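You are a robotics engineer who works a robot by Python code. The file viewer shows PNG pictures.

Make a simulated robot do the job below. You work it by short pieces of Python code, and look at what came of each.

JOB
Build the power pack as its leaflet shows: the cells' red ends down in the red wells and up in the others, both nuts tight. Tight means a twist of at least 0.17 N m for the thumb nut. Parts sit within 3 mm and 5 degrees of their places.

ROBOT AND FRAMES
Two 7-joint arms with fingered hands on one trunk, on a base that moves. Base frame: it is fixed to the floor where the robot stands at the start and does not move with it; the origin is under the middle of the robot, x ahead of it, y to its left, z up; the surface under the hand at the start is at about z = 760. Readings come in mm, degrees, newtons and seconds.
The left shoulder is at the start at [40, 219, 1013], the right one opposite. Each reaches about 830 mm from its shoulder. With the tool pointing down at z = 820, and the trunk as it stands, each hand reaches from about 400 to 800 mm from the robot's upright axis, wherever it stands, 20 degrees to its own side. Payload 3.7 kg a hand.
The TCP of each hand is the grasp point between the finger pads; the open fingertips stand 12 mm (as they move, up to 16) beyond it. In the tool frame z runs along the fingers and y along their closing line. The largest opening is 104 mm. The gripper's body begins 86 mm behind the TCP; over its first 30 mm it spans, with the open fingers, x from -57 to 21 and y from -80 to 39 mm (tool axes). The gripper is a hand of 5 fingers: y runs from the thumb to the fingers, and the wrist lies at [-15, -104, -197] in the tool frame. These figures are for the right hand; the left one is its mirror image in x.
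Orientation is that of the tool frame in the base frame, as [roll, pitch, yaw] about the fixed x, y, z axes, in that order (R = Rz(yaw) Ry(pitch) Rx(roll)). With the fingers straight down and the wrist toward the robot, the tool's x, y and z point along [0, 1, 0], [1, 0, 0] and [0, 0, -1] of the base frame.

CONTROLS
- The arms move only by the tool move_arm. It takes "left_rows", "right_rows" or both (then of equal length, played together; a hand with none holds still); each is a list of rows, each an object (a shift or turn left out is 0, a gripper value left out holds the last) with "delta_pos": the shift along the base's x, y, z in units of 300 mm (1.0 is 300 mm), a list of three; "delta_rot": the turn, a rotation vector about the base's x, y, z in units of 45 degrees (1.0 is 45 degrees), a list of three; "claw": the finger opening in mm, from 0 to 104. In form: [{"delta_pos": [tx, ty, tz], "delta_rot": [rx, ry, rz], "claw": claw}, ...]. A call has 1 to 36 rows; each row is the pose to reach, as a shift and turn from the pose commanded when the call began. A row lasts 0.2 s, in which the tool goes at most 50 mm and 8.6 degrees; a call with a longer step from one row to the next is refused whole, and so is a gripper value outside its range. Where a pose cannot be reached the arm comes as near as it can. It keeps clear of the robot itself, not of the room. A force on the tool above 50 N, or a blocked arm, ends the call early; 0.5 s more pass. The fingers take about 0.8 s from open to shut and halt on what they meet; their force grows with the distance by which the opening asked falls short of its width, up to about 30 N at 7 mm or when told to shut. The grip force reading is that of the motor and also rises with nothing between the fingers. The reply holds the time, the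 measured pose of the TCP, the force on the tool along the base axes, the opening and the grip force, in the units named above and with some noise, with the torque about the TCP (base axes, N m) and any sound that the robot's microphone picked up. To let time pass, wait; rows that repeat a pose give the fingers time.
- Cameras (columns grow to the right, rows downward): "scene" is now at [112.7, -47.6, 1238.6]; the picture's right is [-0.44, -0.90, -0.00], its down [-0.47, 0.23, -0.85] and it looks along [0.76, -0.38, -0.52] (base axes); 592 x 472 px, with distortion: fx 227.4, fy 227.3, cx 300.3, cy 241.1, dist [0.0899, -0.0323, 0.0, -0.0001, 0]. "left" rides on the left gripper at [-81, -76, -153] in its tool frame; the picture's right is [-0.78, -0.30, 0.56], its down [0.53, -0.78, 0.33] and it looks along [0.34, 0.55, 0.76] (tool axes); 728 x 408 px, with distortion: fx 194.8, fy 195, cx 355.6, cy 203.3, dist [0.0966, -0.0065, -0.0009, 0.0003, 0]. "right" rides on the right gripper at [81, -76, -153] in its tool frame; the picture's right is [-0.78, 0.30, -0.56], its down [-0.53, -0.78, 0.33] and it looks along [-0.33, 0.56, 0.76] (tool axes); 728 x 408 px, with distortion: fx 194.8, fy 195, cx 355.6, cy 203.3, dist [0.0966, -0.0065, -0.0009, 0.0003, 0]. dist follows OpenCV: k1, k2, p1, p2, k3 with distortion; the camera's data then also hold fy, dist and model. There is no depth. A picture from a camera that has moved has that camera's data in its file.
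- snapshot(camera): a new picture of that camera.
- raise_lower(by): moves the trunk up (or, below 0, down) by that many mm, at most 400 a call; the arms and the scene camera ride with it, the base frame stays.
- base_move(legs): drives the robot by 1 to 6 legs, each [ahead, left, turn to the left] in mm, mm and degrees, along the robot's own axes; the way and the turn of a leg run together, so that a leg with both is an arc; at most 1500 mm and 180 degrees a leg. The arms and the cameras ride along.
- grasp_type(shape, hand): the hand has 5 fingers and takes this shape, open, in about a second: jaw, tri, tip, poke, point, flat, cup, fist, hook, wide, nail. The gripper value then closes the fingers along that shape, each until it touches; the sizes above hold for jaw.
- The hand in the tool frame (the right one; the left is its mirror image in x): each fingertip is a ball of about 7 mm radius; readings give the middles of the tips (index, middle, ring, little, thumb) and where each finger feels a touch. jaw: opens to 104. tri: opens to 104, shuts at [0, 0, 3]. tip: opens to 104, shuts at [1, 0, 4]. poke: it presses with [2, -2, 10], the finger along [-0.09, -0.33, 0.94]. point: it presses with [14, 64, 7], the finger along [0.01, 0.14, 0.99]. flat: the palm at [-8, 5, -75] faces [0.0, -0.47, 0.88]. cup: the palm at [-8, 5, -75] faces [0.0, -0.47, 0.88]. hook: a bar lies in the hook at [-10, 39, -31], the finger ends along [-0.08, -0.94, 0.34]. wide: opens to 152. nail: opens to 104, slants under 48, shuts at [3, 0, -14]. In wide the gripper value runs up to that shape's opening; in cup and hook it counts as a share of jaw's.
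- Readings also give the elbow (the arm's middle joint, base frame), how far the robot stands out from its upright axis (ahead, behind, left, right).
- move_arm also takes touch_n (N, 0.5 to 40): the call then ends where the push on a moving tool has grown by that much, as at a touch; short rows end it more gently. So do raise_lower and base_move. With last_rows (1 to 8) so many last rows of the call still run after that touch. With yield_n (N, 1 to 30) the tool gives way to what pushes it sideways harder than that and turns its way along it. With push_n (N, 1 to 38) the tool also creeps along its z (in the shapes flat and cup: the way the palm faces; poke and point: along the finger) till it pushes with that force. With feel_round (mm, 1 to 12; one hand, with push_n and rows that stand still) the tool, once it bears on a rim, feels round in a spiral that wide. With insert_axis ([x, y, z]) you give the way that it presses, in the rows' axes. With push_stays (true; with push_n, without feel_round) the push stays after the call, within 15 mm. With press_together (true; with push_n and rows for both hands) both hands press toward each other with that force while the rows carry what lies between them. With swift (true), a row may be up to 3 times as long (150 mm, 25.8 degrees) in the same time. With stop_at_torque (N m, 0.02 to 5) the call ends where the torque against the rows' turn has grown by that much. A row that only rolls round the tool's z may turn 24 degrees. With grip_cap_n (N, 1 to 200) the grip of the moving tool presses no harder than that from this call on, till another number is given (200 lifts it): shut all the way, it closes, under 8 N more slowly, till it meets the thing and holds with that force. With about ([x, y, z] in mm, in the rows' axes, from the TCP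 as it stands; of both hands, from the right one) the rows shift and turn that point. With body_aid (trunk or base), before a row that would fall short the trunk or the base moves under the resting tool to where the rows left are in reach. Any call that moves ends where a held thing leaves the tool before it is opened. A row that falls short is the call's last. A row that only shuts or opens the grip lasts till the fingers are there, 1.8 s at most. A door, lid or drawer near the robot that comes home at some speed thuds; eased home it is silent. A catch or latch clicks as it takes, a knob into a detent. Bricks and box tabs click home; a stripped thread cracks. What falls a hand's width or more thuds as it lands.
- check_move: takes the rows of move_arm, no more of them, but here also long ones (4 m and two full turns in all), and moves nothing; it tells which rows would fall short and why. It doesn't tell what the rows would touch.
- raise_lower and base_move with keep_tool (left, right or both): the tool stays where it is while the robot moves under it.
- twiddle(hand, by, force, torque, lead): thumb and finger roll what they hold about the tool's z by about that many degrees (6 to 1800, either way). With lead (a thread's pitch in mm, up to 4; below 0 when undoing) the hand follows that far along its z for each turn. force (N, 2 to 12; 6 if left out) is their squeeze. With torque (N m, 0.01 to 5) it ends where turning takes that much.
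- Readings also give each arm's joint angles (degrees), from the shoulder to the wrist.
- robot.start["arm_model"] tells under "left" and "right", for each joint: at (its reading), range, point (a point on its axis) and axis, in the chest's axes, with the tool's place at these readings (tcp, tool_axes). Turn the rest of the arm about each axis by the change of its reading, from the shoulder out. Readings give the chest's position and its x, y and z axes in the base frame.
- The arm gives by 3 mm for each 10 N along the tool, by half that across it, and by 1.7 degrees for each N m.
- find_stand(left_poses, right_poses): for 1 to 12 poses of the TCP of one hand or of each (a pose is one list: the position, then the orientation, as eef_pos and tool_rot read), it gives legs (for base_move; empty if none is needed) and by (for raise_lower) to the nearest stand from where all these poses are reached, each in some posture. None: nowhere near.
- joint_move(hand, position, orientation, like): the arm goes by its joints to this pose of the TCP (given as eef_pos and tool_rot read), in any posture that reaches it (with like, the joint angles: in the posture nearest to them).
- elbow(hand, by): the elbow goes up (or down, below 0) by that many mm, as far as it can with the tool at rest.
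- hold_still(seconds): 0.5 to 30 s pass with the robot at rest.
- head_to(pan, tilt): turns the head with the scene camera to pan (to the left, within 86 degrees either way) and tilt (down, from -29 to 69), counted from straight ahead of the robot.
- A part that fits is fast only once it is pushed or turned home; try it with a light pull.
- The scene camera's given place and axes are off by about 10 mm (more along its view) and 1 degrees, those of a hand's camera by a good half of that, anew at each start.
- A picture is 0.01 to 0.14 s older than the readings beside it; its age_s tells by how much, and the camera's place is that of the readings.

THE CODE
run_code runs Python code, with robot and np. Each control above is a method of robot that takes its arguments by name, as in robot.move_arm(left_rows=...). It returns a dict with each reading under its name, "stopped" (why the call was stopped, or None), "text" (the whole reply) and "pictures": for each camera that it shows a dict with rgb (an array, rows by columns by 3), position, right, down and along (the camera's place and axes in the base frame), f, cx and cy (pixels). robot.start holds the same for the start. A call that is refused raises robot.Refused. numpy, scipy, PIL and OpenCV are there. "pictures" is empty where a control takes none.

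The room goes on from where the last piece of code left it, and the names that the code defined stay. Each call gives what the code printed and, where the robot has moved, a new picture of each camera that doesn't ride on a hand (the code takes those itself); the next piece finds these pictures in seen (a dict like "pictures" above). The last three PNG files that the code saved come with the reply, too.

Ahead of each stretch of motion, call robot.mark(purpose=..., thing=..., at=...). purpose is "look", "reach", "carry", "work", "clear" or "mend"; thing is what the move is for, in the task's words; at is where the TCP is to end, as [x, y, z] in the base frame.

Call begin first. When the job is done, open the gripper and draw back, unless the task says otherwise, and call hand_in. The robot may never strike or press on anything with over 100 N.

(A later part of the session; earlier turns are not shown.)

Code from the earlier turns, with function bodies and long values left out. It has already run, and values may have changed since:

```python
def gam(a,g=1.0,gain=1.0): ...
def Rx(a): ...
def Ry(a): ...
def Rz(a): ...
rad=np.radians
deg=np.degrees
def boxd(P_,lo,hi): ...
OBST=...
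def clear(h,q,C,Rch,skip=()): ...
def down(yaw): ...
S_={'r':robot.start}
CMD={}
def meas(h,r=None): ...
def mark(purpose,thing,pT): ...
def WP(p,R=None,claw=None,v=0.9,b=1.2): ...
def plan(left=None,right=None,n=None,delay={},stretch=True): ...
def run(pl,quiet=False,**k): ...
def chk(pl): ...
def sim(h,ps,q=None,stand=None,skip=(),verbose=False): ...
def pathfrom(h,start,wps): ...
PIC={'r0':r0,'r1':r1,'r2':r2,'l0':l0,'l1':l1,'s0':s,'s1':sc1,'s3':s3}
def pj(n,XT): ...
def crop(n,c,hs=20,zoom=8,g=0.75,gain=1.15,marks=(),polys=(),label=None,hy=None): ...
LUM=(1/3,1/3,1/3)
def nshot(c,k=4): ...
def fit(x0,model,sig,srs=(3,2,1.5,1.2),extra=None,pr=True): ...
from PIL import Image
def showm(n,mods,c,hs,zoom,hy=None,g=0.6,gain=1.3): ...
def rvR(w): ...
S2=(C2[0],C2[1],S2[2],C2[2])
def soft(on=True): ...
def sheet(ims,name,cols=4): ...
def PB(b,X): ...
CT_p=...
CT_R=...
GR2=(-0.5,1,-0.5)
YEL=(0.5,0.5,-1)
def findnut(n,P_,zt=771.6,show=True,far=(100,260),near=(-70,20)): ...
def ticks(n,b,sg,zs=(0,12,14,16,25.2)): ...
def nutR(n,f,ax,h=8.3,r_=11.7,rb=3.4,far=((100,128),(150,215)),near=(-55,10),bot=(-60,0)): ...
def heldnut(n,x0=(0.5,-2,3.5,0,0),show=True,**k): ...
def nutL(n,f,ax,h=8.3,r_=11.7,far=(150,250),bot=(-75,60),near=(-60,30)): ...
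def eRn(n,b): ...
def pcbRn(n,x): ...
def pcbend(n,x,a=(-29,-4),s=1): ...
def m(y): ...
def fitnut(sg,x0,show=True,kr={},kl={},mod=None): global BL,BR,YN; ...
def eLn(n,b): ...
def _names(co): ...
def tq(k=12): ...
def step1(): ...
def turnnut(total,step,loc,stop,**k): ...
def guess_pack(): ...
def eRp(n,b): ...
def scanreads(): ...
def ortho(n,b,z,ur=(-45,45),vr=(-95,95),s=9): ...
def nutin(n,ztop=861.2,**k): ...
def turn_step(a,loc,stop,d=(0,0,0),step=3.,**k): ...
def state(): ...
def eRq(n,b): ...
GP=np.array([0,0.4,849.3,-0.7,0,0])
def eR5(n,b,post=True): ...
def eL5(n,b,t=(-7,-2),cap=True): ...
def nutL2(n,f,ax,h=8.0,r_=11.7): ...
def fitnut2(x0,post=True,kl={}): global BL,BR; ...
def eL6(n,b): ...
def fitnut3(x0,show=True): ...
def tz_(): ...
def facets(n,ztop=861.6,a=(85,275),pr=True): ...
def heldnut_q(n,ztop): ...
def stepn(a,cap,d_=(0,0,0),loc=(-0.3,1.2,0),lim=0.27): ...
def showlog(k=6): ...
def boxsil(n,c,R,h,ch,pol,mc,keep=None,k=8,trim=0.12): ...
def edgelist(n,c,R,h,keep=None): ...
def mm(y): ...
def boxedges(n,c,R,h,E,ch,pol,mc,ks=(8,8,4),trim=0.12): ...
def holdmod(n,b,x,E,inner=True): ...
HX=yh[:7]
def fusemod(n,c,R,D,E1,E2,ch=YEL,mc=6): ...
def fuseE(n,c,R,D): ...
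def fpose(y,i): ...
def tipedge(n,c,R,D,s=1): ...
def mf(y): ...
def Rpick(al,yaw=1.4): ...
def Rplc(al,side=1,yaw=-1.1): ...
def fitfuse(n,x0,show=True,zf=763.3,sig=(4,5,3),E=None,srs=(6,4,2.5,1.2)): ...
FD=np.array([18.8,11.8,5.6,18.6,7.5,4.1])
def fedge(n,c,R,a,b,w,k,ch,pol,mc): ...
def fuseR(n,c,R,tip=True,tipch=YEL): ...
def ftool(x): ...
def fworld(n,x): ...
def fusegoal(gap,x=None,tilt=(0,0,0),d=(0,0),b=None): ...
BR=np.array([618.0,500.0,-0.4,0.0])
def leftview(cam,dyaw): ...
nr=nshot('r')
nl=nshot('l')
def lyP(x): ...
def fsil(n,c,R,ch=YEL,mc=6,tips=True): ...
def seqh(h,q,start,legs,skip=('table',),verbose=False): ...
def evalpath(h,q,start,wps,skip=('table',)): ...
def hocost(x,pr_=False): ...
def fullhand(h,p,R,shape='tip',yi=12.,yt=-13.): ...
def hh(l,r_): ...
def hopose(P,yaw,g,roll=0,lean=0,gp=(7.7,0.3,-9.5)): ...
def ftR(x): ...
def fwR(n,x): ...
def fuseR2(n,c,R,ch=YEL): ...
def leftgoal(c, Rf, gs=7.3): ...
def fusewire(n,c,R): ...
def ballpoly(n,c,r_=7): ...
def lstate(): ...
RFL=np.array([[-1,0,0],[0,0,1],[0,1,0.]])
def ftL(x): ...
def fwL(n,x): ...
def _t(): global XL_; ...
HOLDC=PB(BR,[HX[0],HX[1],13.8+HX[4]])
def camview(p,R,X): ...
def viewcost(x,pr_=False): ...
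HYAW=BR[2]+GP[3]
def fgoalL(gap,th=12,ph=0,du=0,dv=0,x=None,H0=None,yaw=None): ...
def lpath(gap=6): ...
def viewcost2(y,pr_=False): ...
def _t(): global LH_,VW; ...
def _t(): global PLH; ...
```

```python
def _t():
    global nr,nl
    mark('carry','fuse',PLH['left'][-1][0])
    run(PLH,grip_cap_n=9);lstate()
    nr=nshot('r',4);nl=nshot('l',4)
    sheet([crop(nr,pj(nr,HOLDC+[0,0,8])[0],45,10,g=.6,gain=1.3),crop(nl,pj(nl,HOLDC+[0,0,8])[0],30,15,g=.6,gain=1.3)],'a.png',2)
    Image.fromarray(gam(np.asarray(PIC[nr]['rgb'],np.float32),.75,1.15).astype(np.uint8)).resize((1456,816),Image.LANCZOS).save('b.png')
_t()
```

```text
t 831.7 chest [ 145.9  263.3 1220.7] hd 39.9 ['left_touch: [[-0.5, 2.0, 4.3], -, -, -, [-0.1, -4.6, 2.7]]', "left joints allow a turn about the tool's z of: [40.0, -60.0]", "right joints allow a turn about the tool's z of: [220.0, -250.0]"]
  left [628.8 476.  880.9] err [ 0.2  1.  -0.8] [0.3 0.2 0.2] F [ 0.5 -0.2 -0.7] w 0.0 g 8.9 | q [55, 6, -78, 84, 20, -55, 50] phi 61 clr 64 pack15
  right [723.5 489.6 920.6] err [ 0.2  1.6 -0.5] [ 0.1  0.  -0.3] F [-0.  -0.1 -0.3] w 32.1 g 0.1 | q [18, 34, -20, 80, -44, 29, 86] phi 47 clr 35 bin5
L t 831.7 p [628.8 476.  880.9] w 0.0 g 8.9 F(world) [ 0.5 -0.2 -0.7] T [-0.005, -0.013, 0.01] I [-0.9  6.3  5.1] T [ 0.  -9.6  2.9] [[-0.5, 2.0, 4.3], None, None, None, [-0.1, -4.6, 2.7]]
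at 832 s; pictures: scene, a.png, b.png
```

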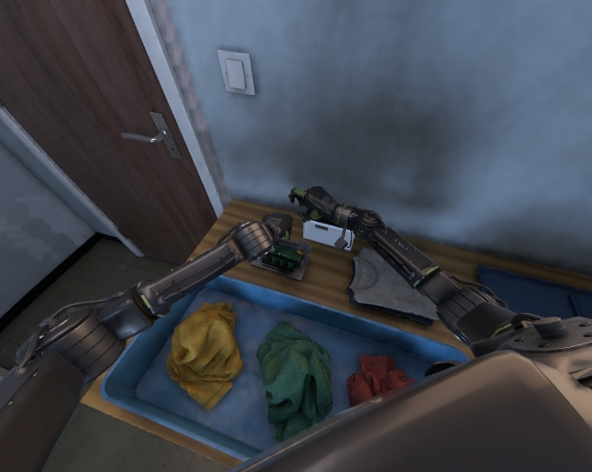

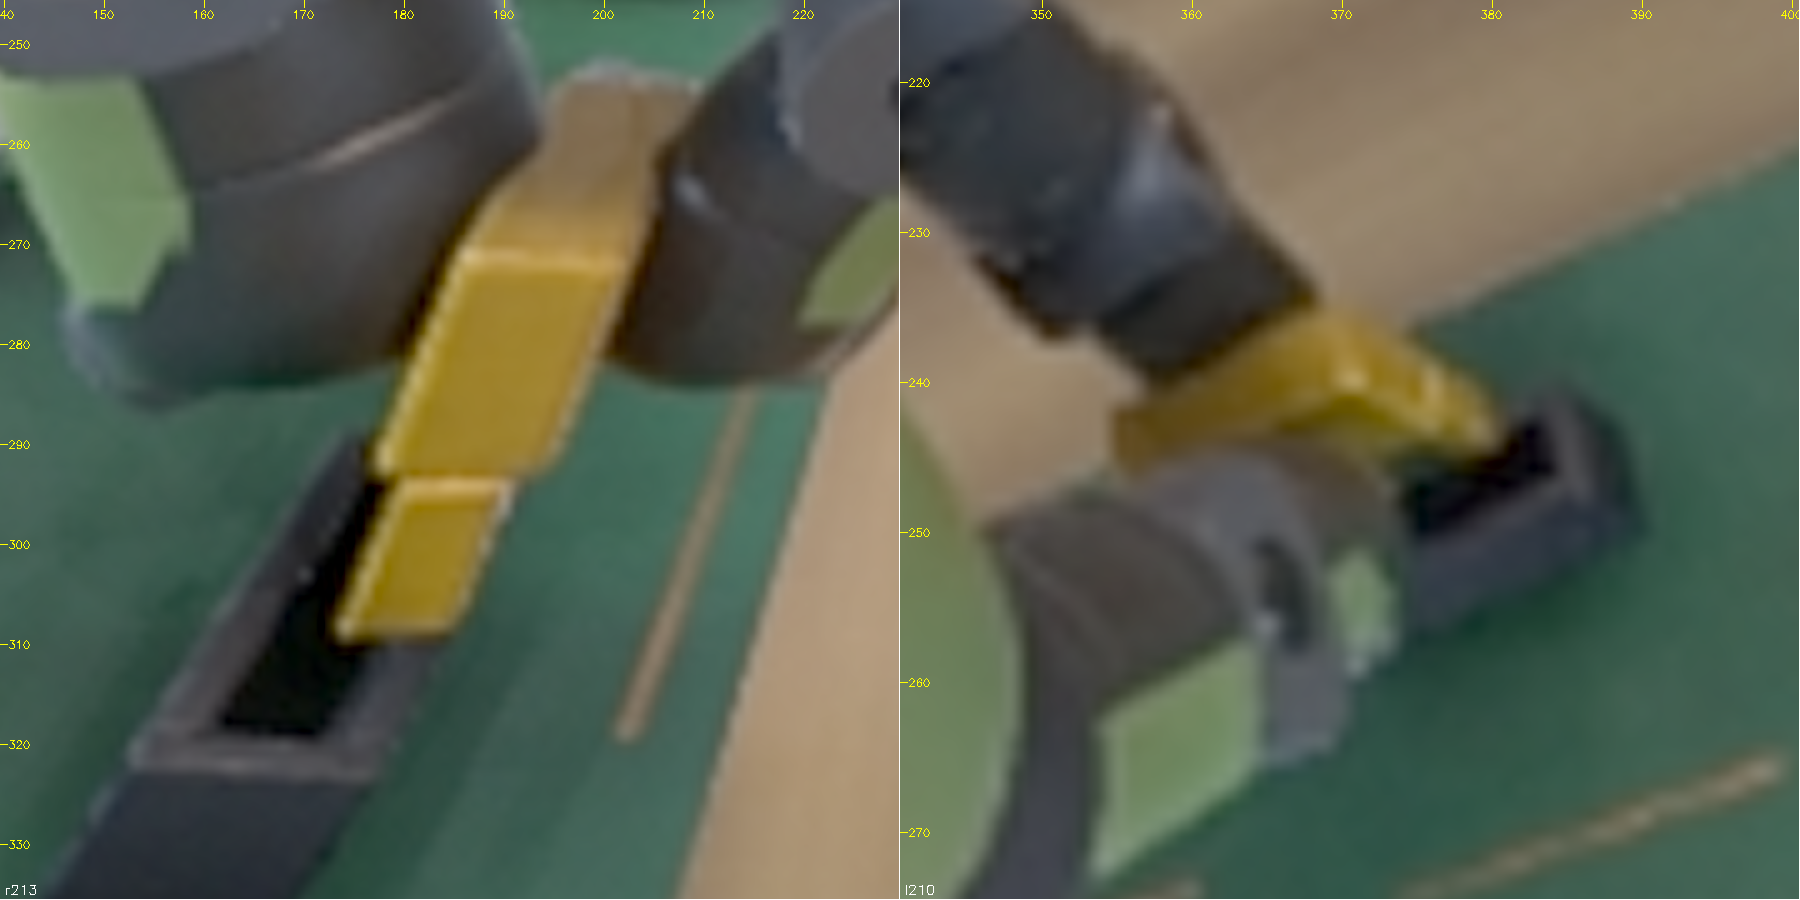

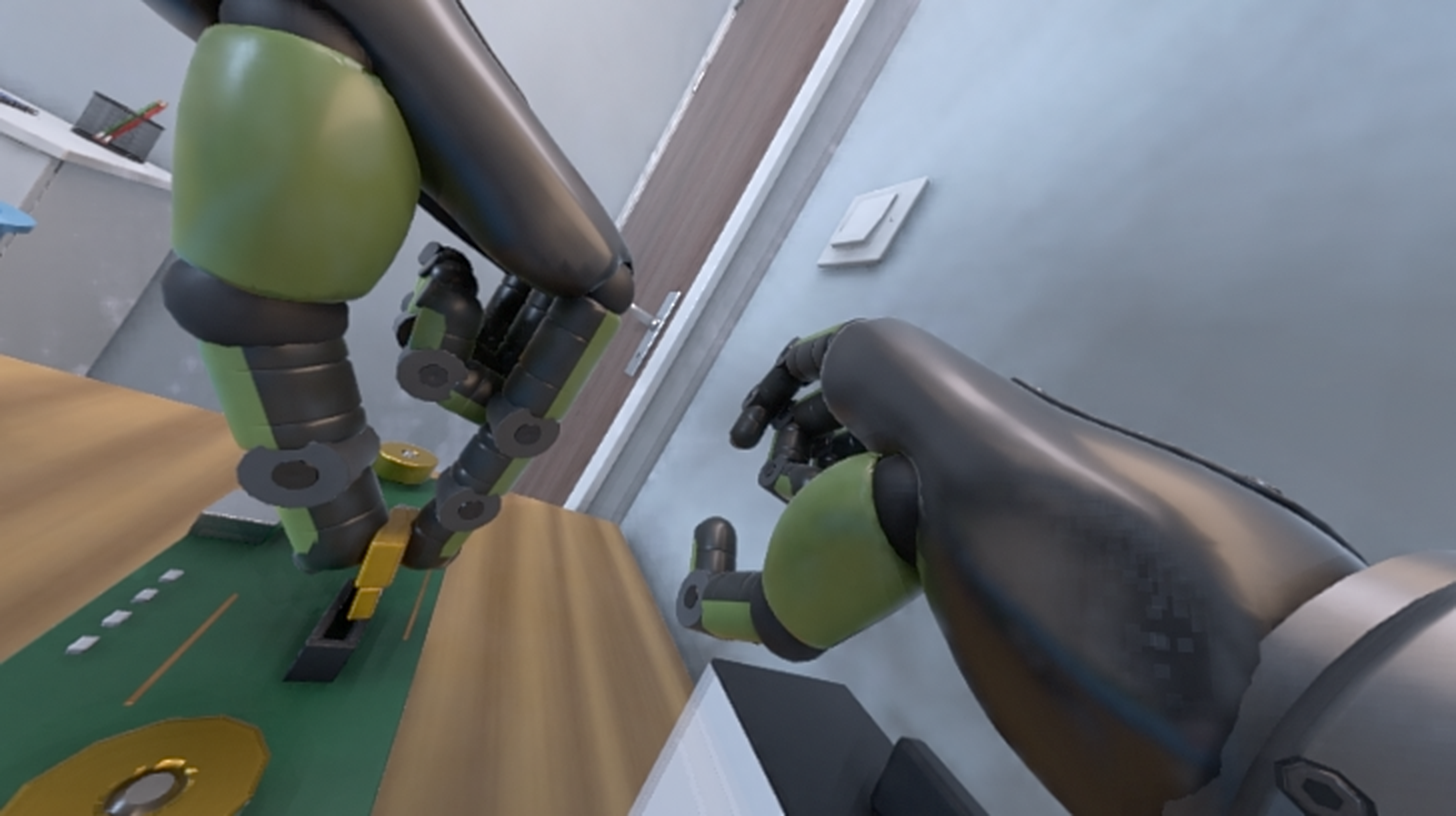

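```python
RUP=np.array([[0,0,1],[-1,0,0],[0,-1,0.]])
def fpW(x,H0,yaw):
    """x: low front edge's middle relative to the slot's centre, and lean (th toward robot, ph about u, yaw)"""
    Rb_=Rz(rad(yaw));Rw=Rb_@Rz(rad(x[5]))@Rx(rad(x[4]))@Ry(rad(-x[3]))@RUP;return H0+Rb_@np.array(x[:3])-Rw@[0,FD[4],-FD[5]/2],Rw
def hedge(n,H0,yaw,a,b,w,k,ch,pol,mc): return fedge(n,H0,Rz(rad(yaw)),a,b,w,k,ch,pol,mc)
def holdR(n,H0,yaw,vis=(4,-6),inner=True,hx=None):
    hu,hv,Hh,iu,iv=(HX if hx is None else hx)[2:7]
    o=[hedge(n,H0,yaw,[-hu,-hv+1.5,0],[-hu,vis[0]+4,0],[-1,0,0],12,GR2,-1,4),hedge(n,H0,yaw,[-hu+1,-hv,-Hh],[hu-1,-hv,-Hh],[0,-1,-1],8,GR2,-1,4),
       hedge(n,H0,yaw,[-hu,-hv,-Hh+1],[-hu,-hv,-1],[-1,0,0],6,GR2,-1,4),hedge(n,H0,yaw,[hu,-hv,-Hh+1],[hu,-hv,-1],[1,0,0],6,GR2,-1,4),
       hedge(n,H0,yaw,[hu,-hv+1,0],[hu,vis[1],0],[1,0,0],5,GR2,-1,4),hedge(n,H0,yaw,[-hu+1,-hv,0],[hu-1,-hv,0],[0,-1,-1],8,LUM,1,5)]
    if inner: o+=[hedge(n,H0,yaw,[-iu,-iv+1.5,0],[-iu,vis[0],0],[-1,0,0],10,LUM,-1,5),hedge(n,H0,yaw,[-iu+.8,-iv,0],[iu-.8,-iv,0],[0,-1,0],5,LUM,-1,5),hedge(n,H0,yaw,[iu,-iv+1,0],[iu,vis[1],0],[1,0,0],4,LUM,-1,5)]
    return o
def holdL(n,H0,yaw,inner=True):
    hu,hv,Hh,iu,iv=HX[2:7]
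    o=[hedge(n,H0,yaw,[-hu,-hv+1.5,-Hh],[-hu,2,-Hh],[-1,0,-1],10,GR2,-1,4),hedge(n,H0,yaw,[-hu+1,-hv,-Hh],[hu-1,-hv,-Hh],[0,-1,-1],6,GR2,-1,4),hedge(n,H0,yaw,[hu,-hv+.5,0],[hu,-hv+4,0],[1,0,1],3,GR2,-1,4)]
    if inner: o+=[hedge(n,H0,yaw,[-iu,-iv+1.5,0],[-iu,-1,0],[-1,0,0],7,LUM,-1,5),hedge(n,H0,yaw,[-iu+1,-iv,0],[iu-1,-iv,0],[0,-1,0],3,LUM,-1,5)]
    return o
def fuseSR(n,c,R,D=None,foot=(1.5,6.5),bottom=True):
    W,Hb,Tb,Wf,Hf,Tf=FD if D is None else D;w=W/2;t=Tb/2;wf=Wf/2;tf=Tf/2
    o=[fedge(n,c,R,[w,-Hb+1.2,-t],[w,-1.2,-t],[0,0,-1],10,YEL,1,8),fedge(n,c,R,[w,-Hb+1.2,t],[w,-1.2,t],[0,0,1],10,YEL,1,8),fedge(n,c,R,[-w,-Hb,-t+1],[-w,-Hb,t-1.5],[-1,-1,0],5,(1,-1,0),1,5)]
    if foot: o+=[fedge(n,c,R,[wf,foot[0],-tf],[wf,foot[1],-tf],[0,0,-1],7,YEL,1,8),fedge(n,c,R,[wf,foot[0],tf],[wf,foot[1],tf],[0,0,1],7,YEL,1,8)]
    if bottom: o+=[fedge(n,c,R,[wf,Hf,-tf+.7],[wf,Hf,tf-.7],[0,1,0],6,YEL,1,8)]
    o+=[fedge(n,c,R,[w,-Hb,-t+1],[w,-Hb,t-1],[0,1,0],6,(0,0,1),1,6)]
    return o
def fuseSL(n,c,R,bottom=True):
    W,Hb,Tb,Wf,Hf,Tf=FD;w=W/2;t=Tb/2
    o=[fedge(n,c,R,[-w+3,-Hb,t],[w-1.2,-Hb,t],[0,-1,1],10,YEL,1,6),fedge(n,c,R,[w,-Hb+1.5,t],[w,-1,t],[1,0,1],6,YEL,1,6),fedge(n,c,R,[-w,-Hb,-t+1],[-w,-Hb,t-1],[-1,-1,0],4,YEL,1,6)]
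    if bottom: o+=[fedge(n,c,R,[Wf/2,2,Tf/2],[Wf/2,Hf-1,Tf/2],[1,0,1],4,YEL,1,6),fedge(n,c,R,[Wf/2,Hf,-Tf/2+.7],[Wf/2,Hf,Tf/2-.7],[1,1,0],4,YEL,1,5),fedge(n,c,R,[Wf/2-1,Hf,-Tf/2],[Wf/2-2.5,Hf,-Tf/2],[0,1,-1],3,YEL,1,5)]
    return o
def _t():
    global HR_,HL_,XI
    h=fit(list(HOLDC)+[HYAW],lambda x:holdR(nr,x[:3],x[3]),[2,2,2,1.5],srs=(10,6,3,1.5));HR_=h
    l=fit(list(HOLDC),lambda x:holdL(nl,x[:3],h[3]),[2,2,1],srs=(6,4,2,1.2));HL_=l
    m_=lambda x:fuseSR(nr,*fpW(x,h[:3],h[3]))+fuseSL(nl,*fpW(x,l,h[3]))
    x=fit([0,1,5,12,0,0],m_,[3,3,3,6,6,6],srs=(10,6,3,2,1.2));XI=x
    sheet([showm(nr,m_(x)+holdR(nr,h[:3],h[3]),pj(nr,h[:3]+[0,0,5])[0],48,10),showm(nl,m_(x)+holdL(nl,l,h[3]),(372,244),24,20)],'a.png',2)
_t()
```

```text
fit [627.69, 470.62, 858.72, -1.22] sd [0.1, 1.06, 0.9, 0.59] n 64/64 med 0.12
fit [627.95, 471.75, 857.51] sd [0.6, 0.47, 0.93] n 29/29 med 0.08
fit [-0.31, 1.88, 3.72, 11.28, 1.54, 1.34] sd [0.32, 0.25, 0.17, 0.43, 0.58, 1.82] n 68/82 med 0.19
at 832 s; pictures: a.png
```

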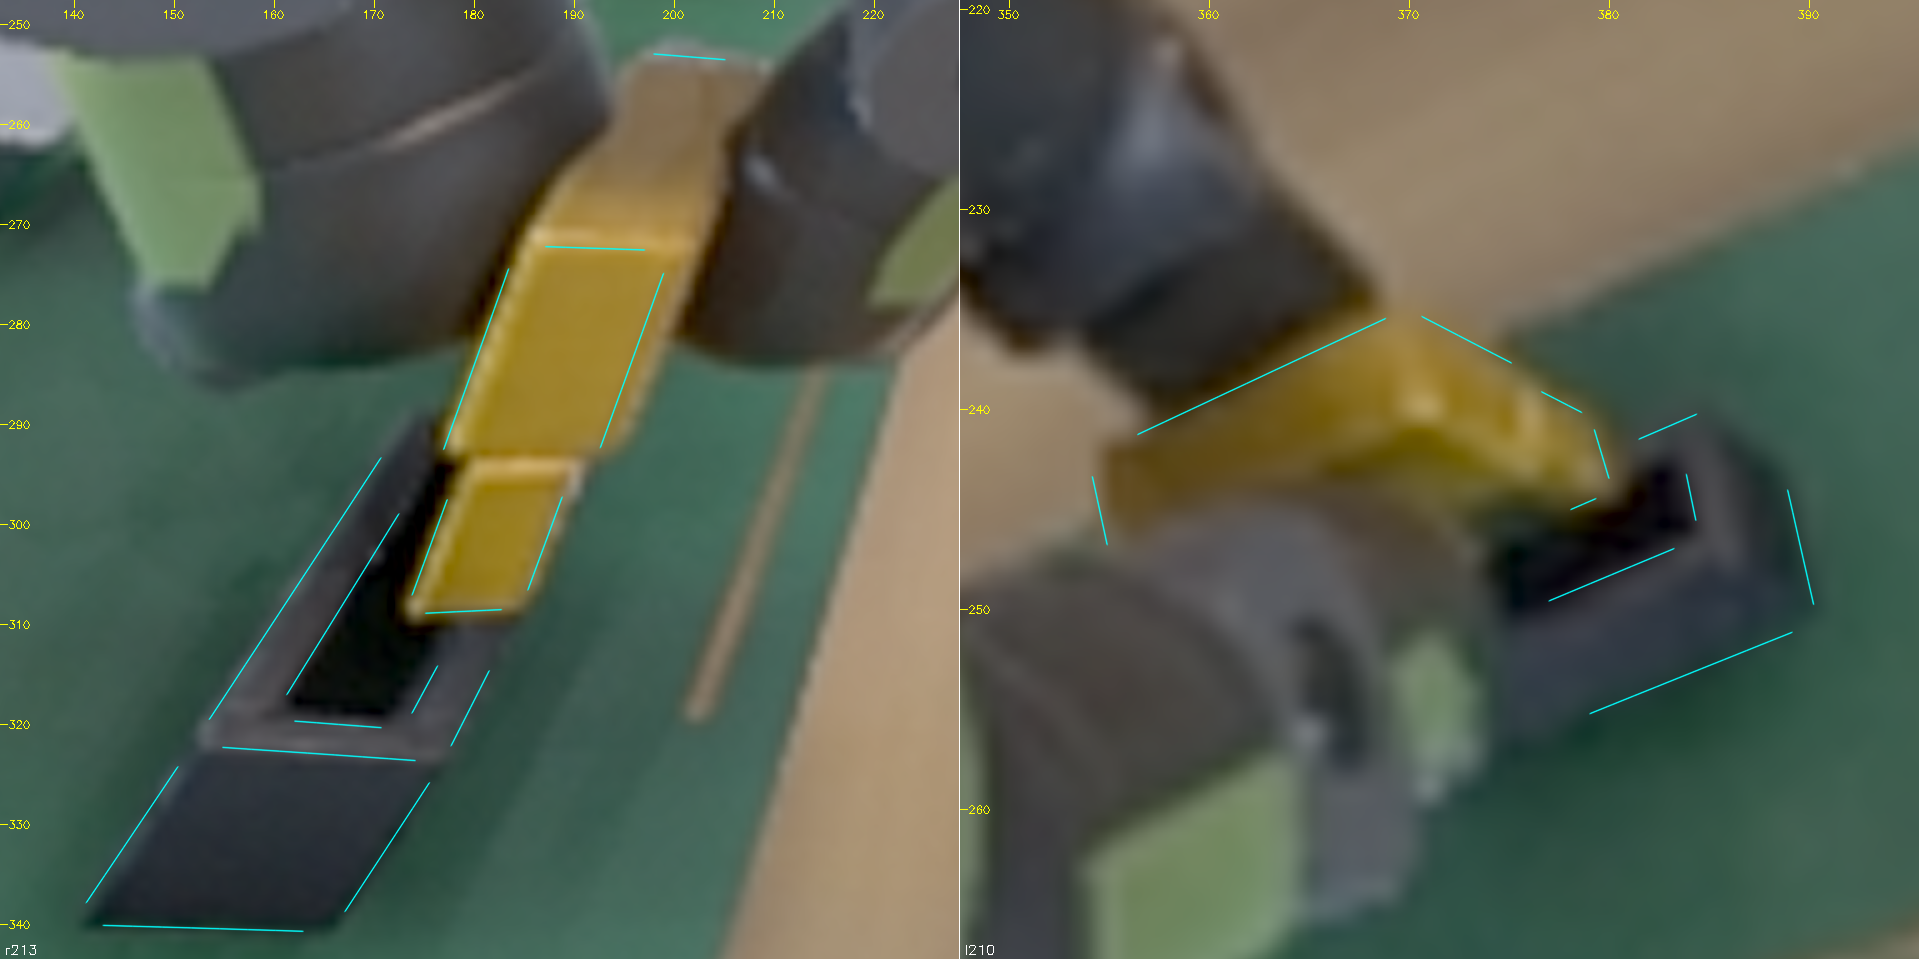

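```python
def _t():
    global HR_,XI
    hx=lambda x:[0,0,x[4],HX[3],x[5],x[6],x[7]]
    h=fit(list(HR_)+[4.36,8.33,2.34,10.03],lambda x:holdR(nr,x[:3],x[3],hx=hx(x)),[1,1,1,1.5,.3,.3,.3,.3],srs=(3,2,1.5))
    FD0=list(FD)
    def m_(x):
        FD[:]=[x[6],x[7],x[8],x[6]-x[11],x[9],x[10]]
        return fuseSR(nr,*fpW(x,h[:3],h[3]))+fuseSL(nl,*fpW(x,HL_,h[3]))
    x=fit(list(XI)+[18.8,11.8,6.2,7.5,4.4,0.2],m_,[3,3,3,6,6,6,.3,.3,.5,.3,.4,.4],srs=(3,2,1.5))
    sheet([showm(nr,m_(x)+holdR(nr,h[:3],h[3],hx=hx(h)),pj(nr,h[:3]+[0,0,5])[0],48,10),showm(nl,m_(x)+holdL(nl,HL_,h[3]),(372,244),24,20)],'a.png',2)
    print(FD);HR_=h[:4];XI=x[:6];HX[2],HX[4],HX[5],HX[6]=h[4:8]
    a=np.asarray(PIC[nr]['rgb'],float)
    for y in (303,306): print(y,((a[y,170:192,0]/255)**2.2*100).round().astype(int).tolist())
    for y in (315,317): print(y,((a[y,152:182].mean(1)/255)**2.2*1000).round().astype(int).tolist())
print(type(FD),type(HX))
_t()
```

```text
<class 'numpy.ndarray'> <class 'numpy.ndarray'>
fit [627.72, 470.53, 858.76, -1.3, 4.43, 8.34, 2.37, 9.75] sd [0.11, 0.75, 0.63, 0.61, 0.09, 0.15, 0.08, 0.15] n 64/64 med 0.09
fit [-1.22, 2.05, 3.37, 9.34, 0.72, 5.71, 18.91, 11.82, 6.49, 7.52, 4.26, -0.09] sd [0.33, 0.35, 0.22, 0.37, 0.77, 1.91, 0.29, 0.24, 0.1, 0.24, 0.11, 0.36] n 76/82 med 0.14
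[18.9 11.8  6.5 19.   7.5  4.3]
303 [0, 0, 0, 0, 0, 2, 11, 11, 7, 7, 8, 8, 8, 9, 9, 9, 7, 4, 1, 0, 0, 0]
306 [0, 0, 0, 0, 2, 8, 8, 6, 6, 7, 7, 7, 8, 8, 7, 6, 3, 1, 0, 0, 0, 0]
315 [3, 3, 3, 3, 9, 13, 8, 6, 6, 6, 2, 0, 0, 0, 0, 0, 0, 0, 0, 0, 0, 0, 0, 1, 2, 5, 5, 4, 4, 3]
317 [3, 3, 4, 7, 9, 8, 7, 7, 6, 2, 0, 0, 0, 0, 0, 0, 0, 0, 0, 0, 0, 0, 2, 3, 7, 6, 5, 5, 4, 4]
at 832 s; pictures: a.png
```

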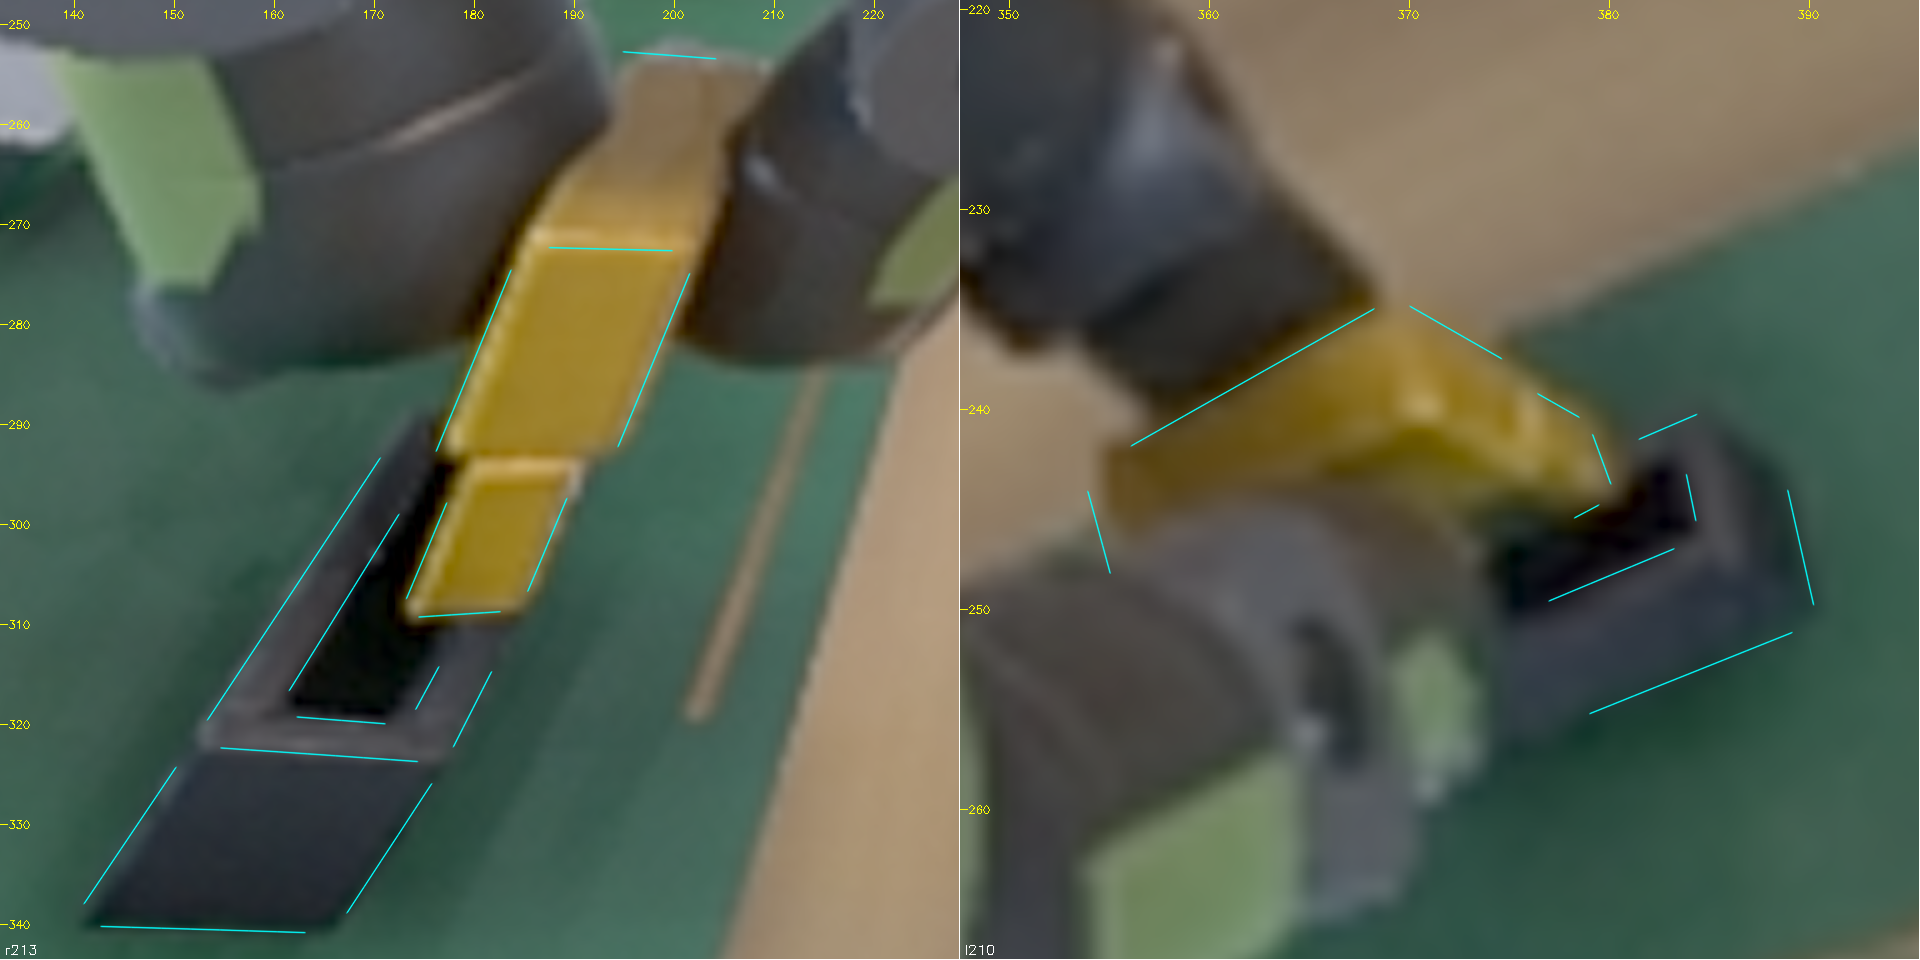

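```python
FD[:]=[18.9,11.8,6.4,18.8,7.5,4.25]
def fuseSR(n,c,R,D=None,foot=(1.5,6.5),bottom=True):
    W,Hb,Tb,Wf,Hf,Tf=FD if D is None else D;w=W/2;t=Tb/2;wf=Wf/2;tf=Tf/2
    o=[fedge(n,c,R,[w,-Hb+1.2,-t],[w,-1.2,-t],[0,0,-1],10,YEL,1,8),fedge(n,c,R,[w,-Hb+1.2,t],[w,-1.2,t],[0,0,1],10,YEL,1,8),fedge(n,c,R,[-w,-Hb,-t+1.3],[-w,-Hb,t-1.5],[-1,-1,0],5,(1,-1,0),1,5),
       fedge(n,c,R,[-w+1.2,-Hb,-t],[-w+4.5,-Hb,-t],[0,0,-1],6,(1,-1,0),1,5)]
    if foot: o+=[fedge(n,c,R,[wf,foot[0],-tf],[wf,foot[1],-tf],[0,0,-1],7,YEL,1,8),fedge(n,c,R,[wf,foot[0],tf],[wf,foot[1],tf],[0,0,1],7,YEL,1,8)]
    if bottom: o+=[fedge(n,c,R,[wf,Hf,-tf+.7],[wf,Hf,tf-.7],[0,1,0],6,YEL,1,8)]
    o+=[fedge(n,c,R,[w,-Hb+.4,-t+1],[w,-Hb+.4,t-1],[0,1,0],6,(0,0,1),1,6)]
    return o
def _t():
    global XI
    h=HR_
    m_=lambda x:fuseSR(nr,*fpW(x,h[:3],h[3]))+fuseSL(nl,*fpW(x,HL_,h[3]))[1:]
    x=fit([-0.7,2,3.5,10,1,2],m_,[3,3,3,6,6,6],srs=(3,2,1.5));XI=x
    sheet([crop(nr,(198,263),20,22,g=.6,gain=1.3),crop(nr,(198,263),20,22,g=.6,gain=1.3,polys=fusewire(nr,*fpW(x,h[:3],h[3]))),crop(nl,(370,242),20,22,g=.6,gain=1.3),crop(nl,(370,242),20,22,g=.6,gain=1.3,polys=fusewire(nl,*fpW(x,HL_,h[3])))],'a.png',2)
_t()
```

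```text
fit [-0.44, 2.11, 3.52, 9.38, 0.21, 0.82] sd [0.12, 0.22, 0.22, 0.4, 0.66, 0.48] n 73/78 med 0.15
at 832 s; pictures: a.png
```

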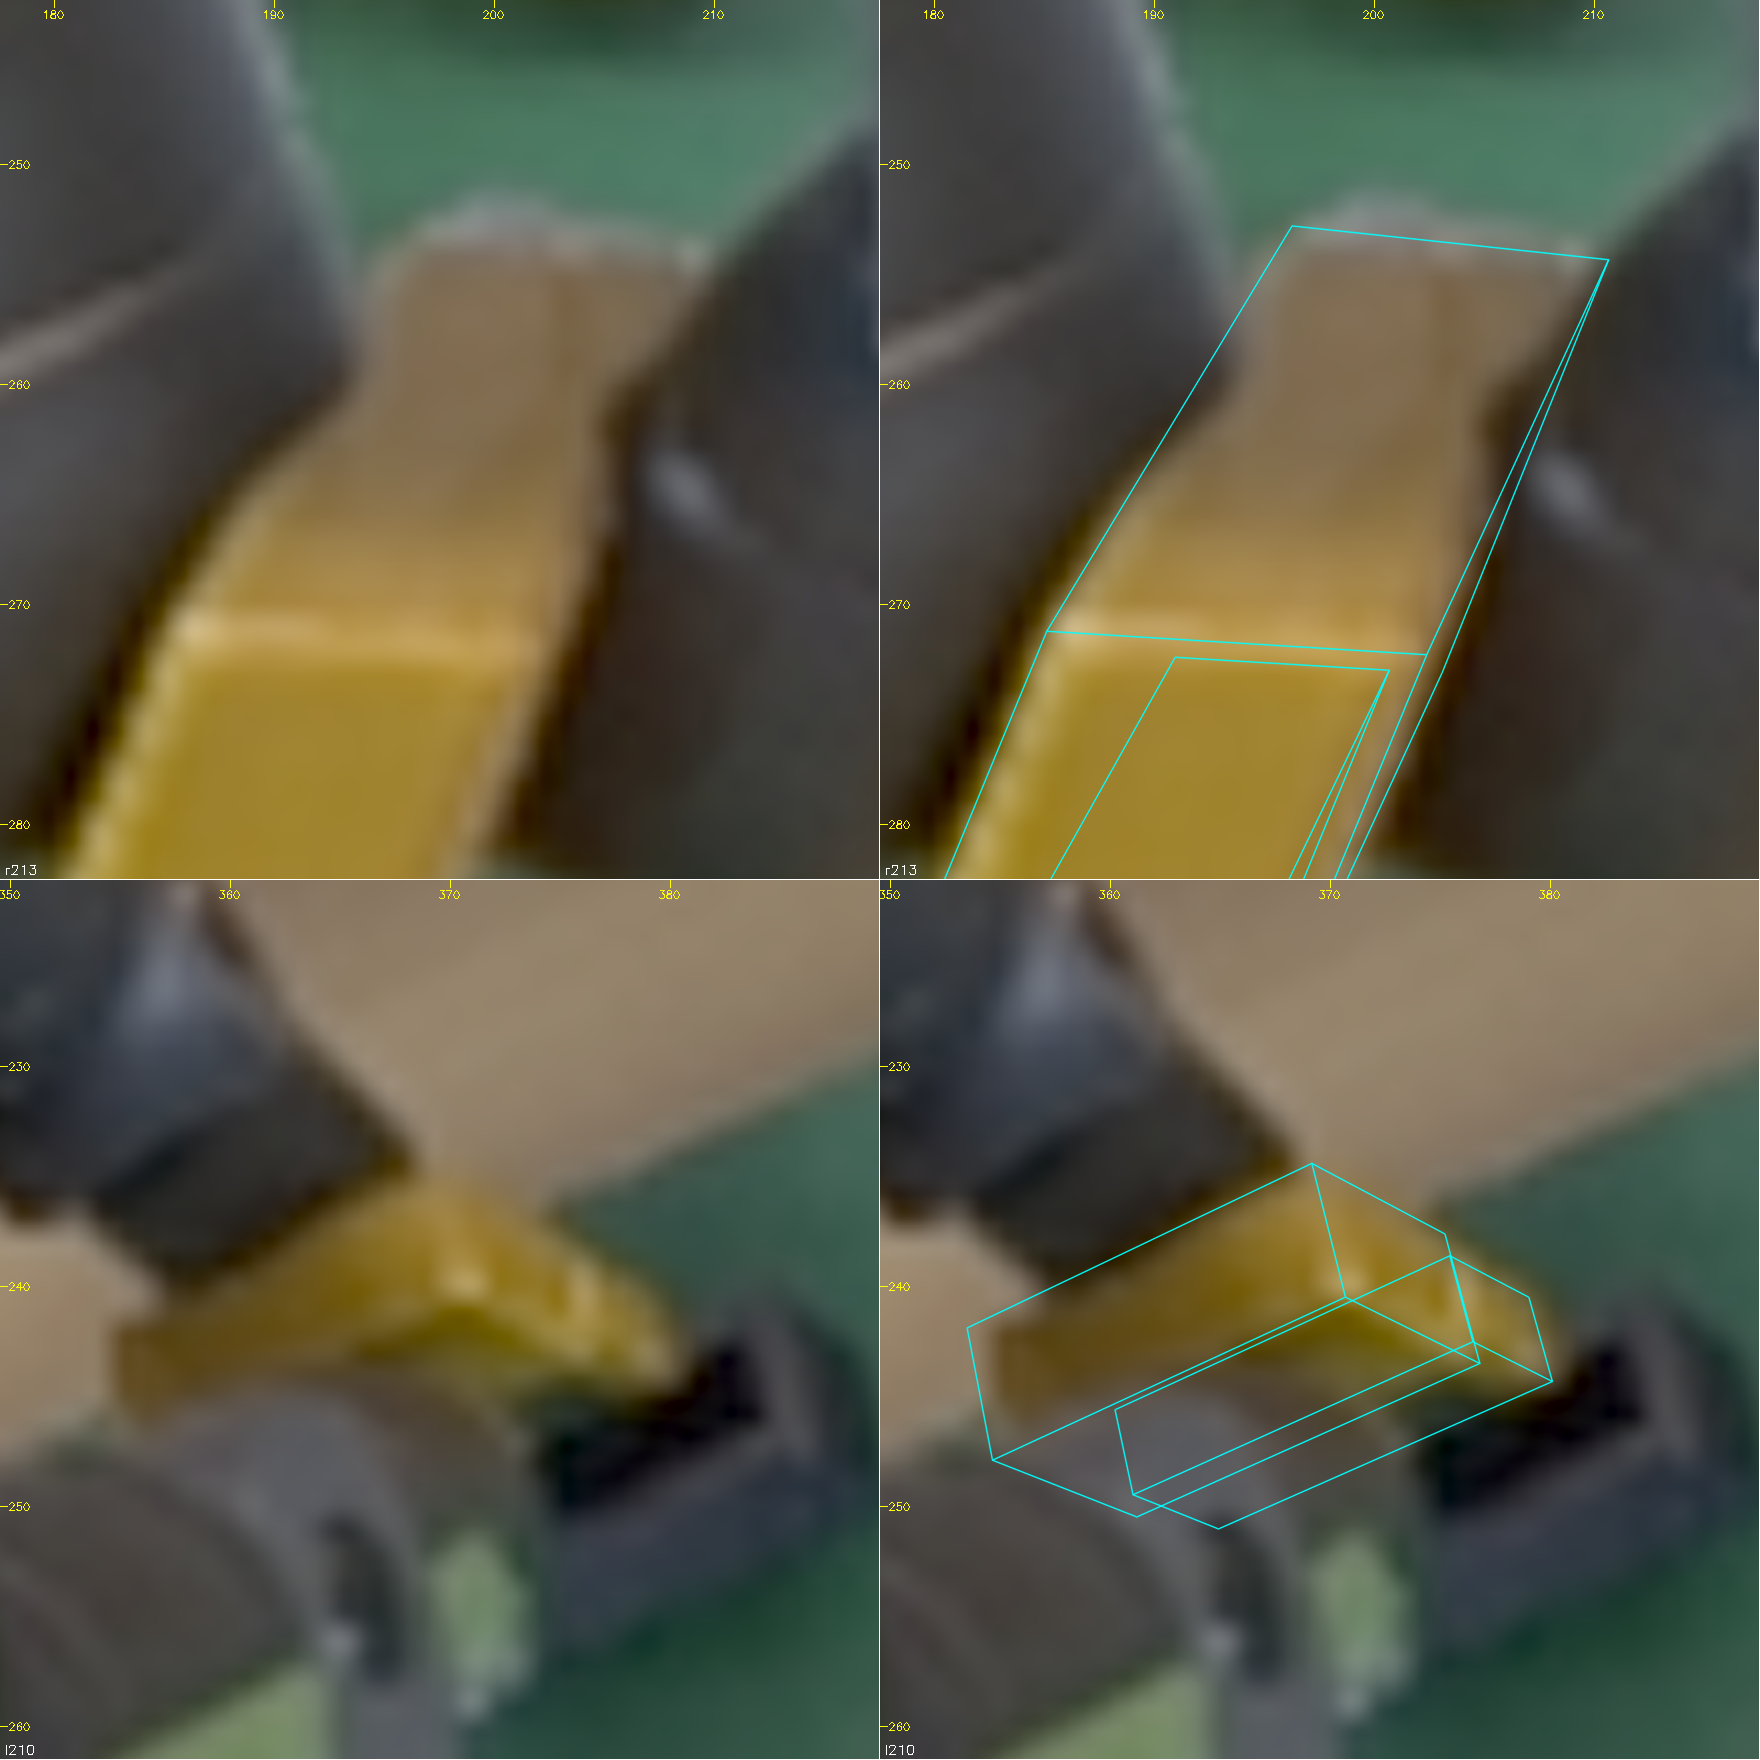

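```python
def seefuse(x0=None,foot=(1.5,6.5),bottom=True,vis=(4,-6),left=True,sig=(2,2,2,4,2,2),inner=True,shots=True):
    global nr,nl,XI,HR_,HL_
    if shots: nr=nshot('r',3);nl=nshot('l',3)
    h=fit(HR_,lambda x:holdR(nr,x[:3],x[3],vis,inner),[1.5,.7,.7,.3],srs=(6,3,1.5));HR_=h
    l=fit(HL_,lambda x:holdL(nl,x[:3],h[3],False),[1.5,1.5,.5],srs=(4,2,1.2));HL_=l
    m_=lambda x:fuseSR(nr,*fpW(x,h[:3],h[3]),foot=foot,bottom=bottom)+(fuseSL(nl,*fpW(x,l,h[3]),bottom=bottom)[1:] if left else [])
    x=fit(XI if x0 is None else x0,m_,sig,srs=(6,3,2,1.3));XI=x
    c=pj(nr,h[:3]+[0,0,5])[0]
    sheet([crop(nr,c,44,10,g=.6,gain=1.3),showm(nr,m_(x)+holdR(nr,h[:3],h[3],vis,inner),c,44,10),crop(nl,(372,244),22,20,g=.6,gain=1.3),showm(nl,m_(x)+holdL(nl,l,h[3],False),(372,244),22,20)],'a.png',2)
    return x
TIPL=np.array([-2.4,-4.8,17.5])
def lstep(d,rv_=(0,0,0),n=1,hold=0,loc=None,**k):
    p,R=CMD['left'];loc=TIPL if loc is None else np.array(loc,float);c=p+R@loc;ps=[]
    for t in np.arange(1,n+1)/n: R2_=rvR(np.array(rv_,float)*t)@R;ps.append((c+np.array(d,float)*t-R2_@loc,R2_,None))
    r=run({'left':ps+[ps[-1]]*hold},quiet=True,**k);lstate();return r
def _t():
    lstep([-0.7,-1.9,-2.6],(0,-1.5,-0.6),2,touch_n=2)
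    seefuse(XI+[-0.7,-1.9,-2.6,1.5,0,-.6],vis=(-4,-8.5))
_t()
```

```text
L t 832.5 p [627.6 475.6 879. ] w 0.2 g 9.6 F(world) [ 0.8  0.  -0.4] T [-0.015, -0.04, -0.03] I [-0.9  6.3  5.1] T [ -0.3 -10.    2.9] [[-1.2, 2.7, 3.5], None, None, None, [-1.7, -3.5, 2.6]] 
fit [627.74, 470.36, 858.83, -1.21] sd [0.08, 0.51, 0.43, 0.29] n 61/64 med 0.11
fit [627.33, 471.12, 857.43] sd [0.45, 0.44, 0.48] n 18/19 med 0.08
fit [-1.79, 0.41, 1.9, 8.6, -0.54, 0.87] sd [0.13, 0.22, 0.2, 0.45, 0.6, 0.53] n 75/78 med 0.2
at 833 s; pictures: scene, a.png
```

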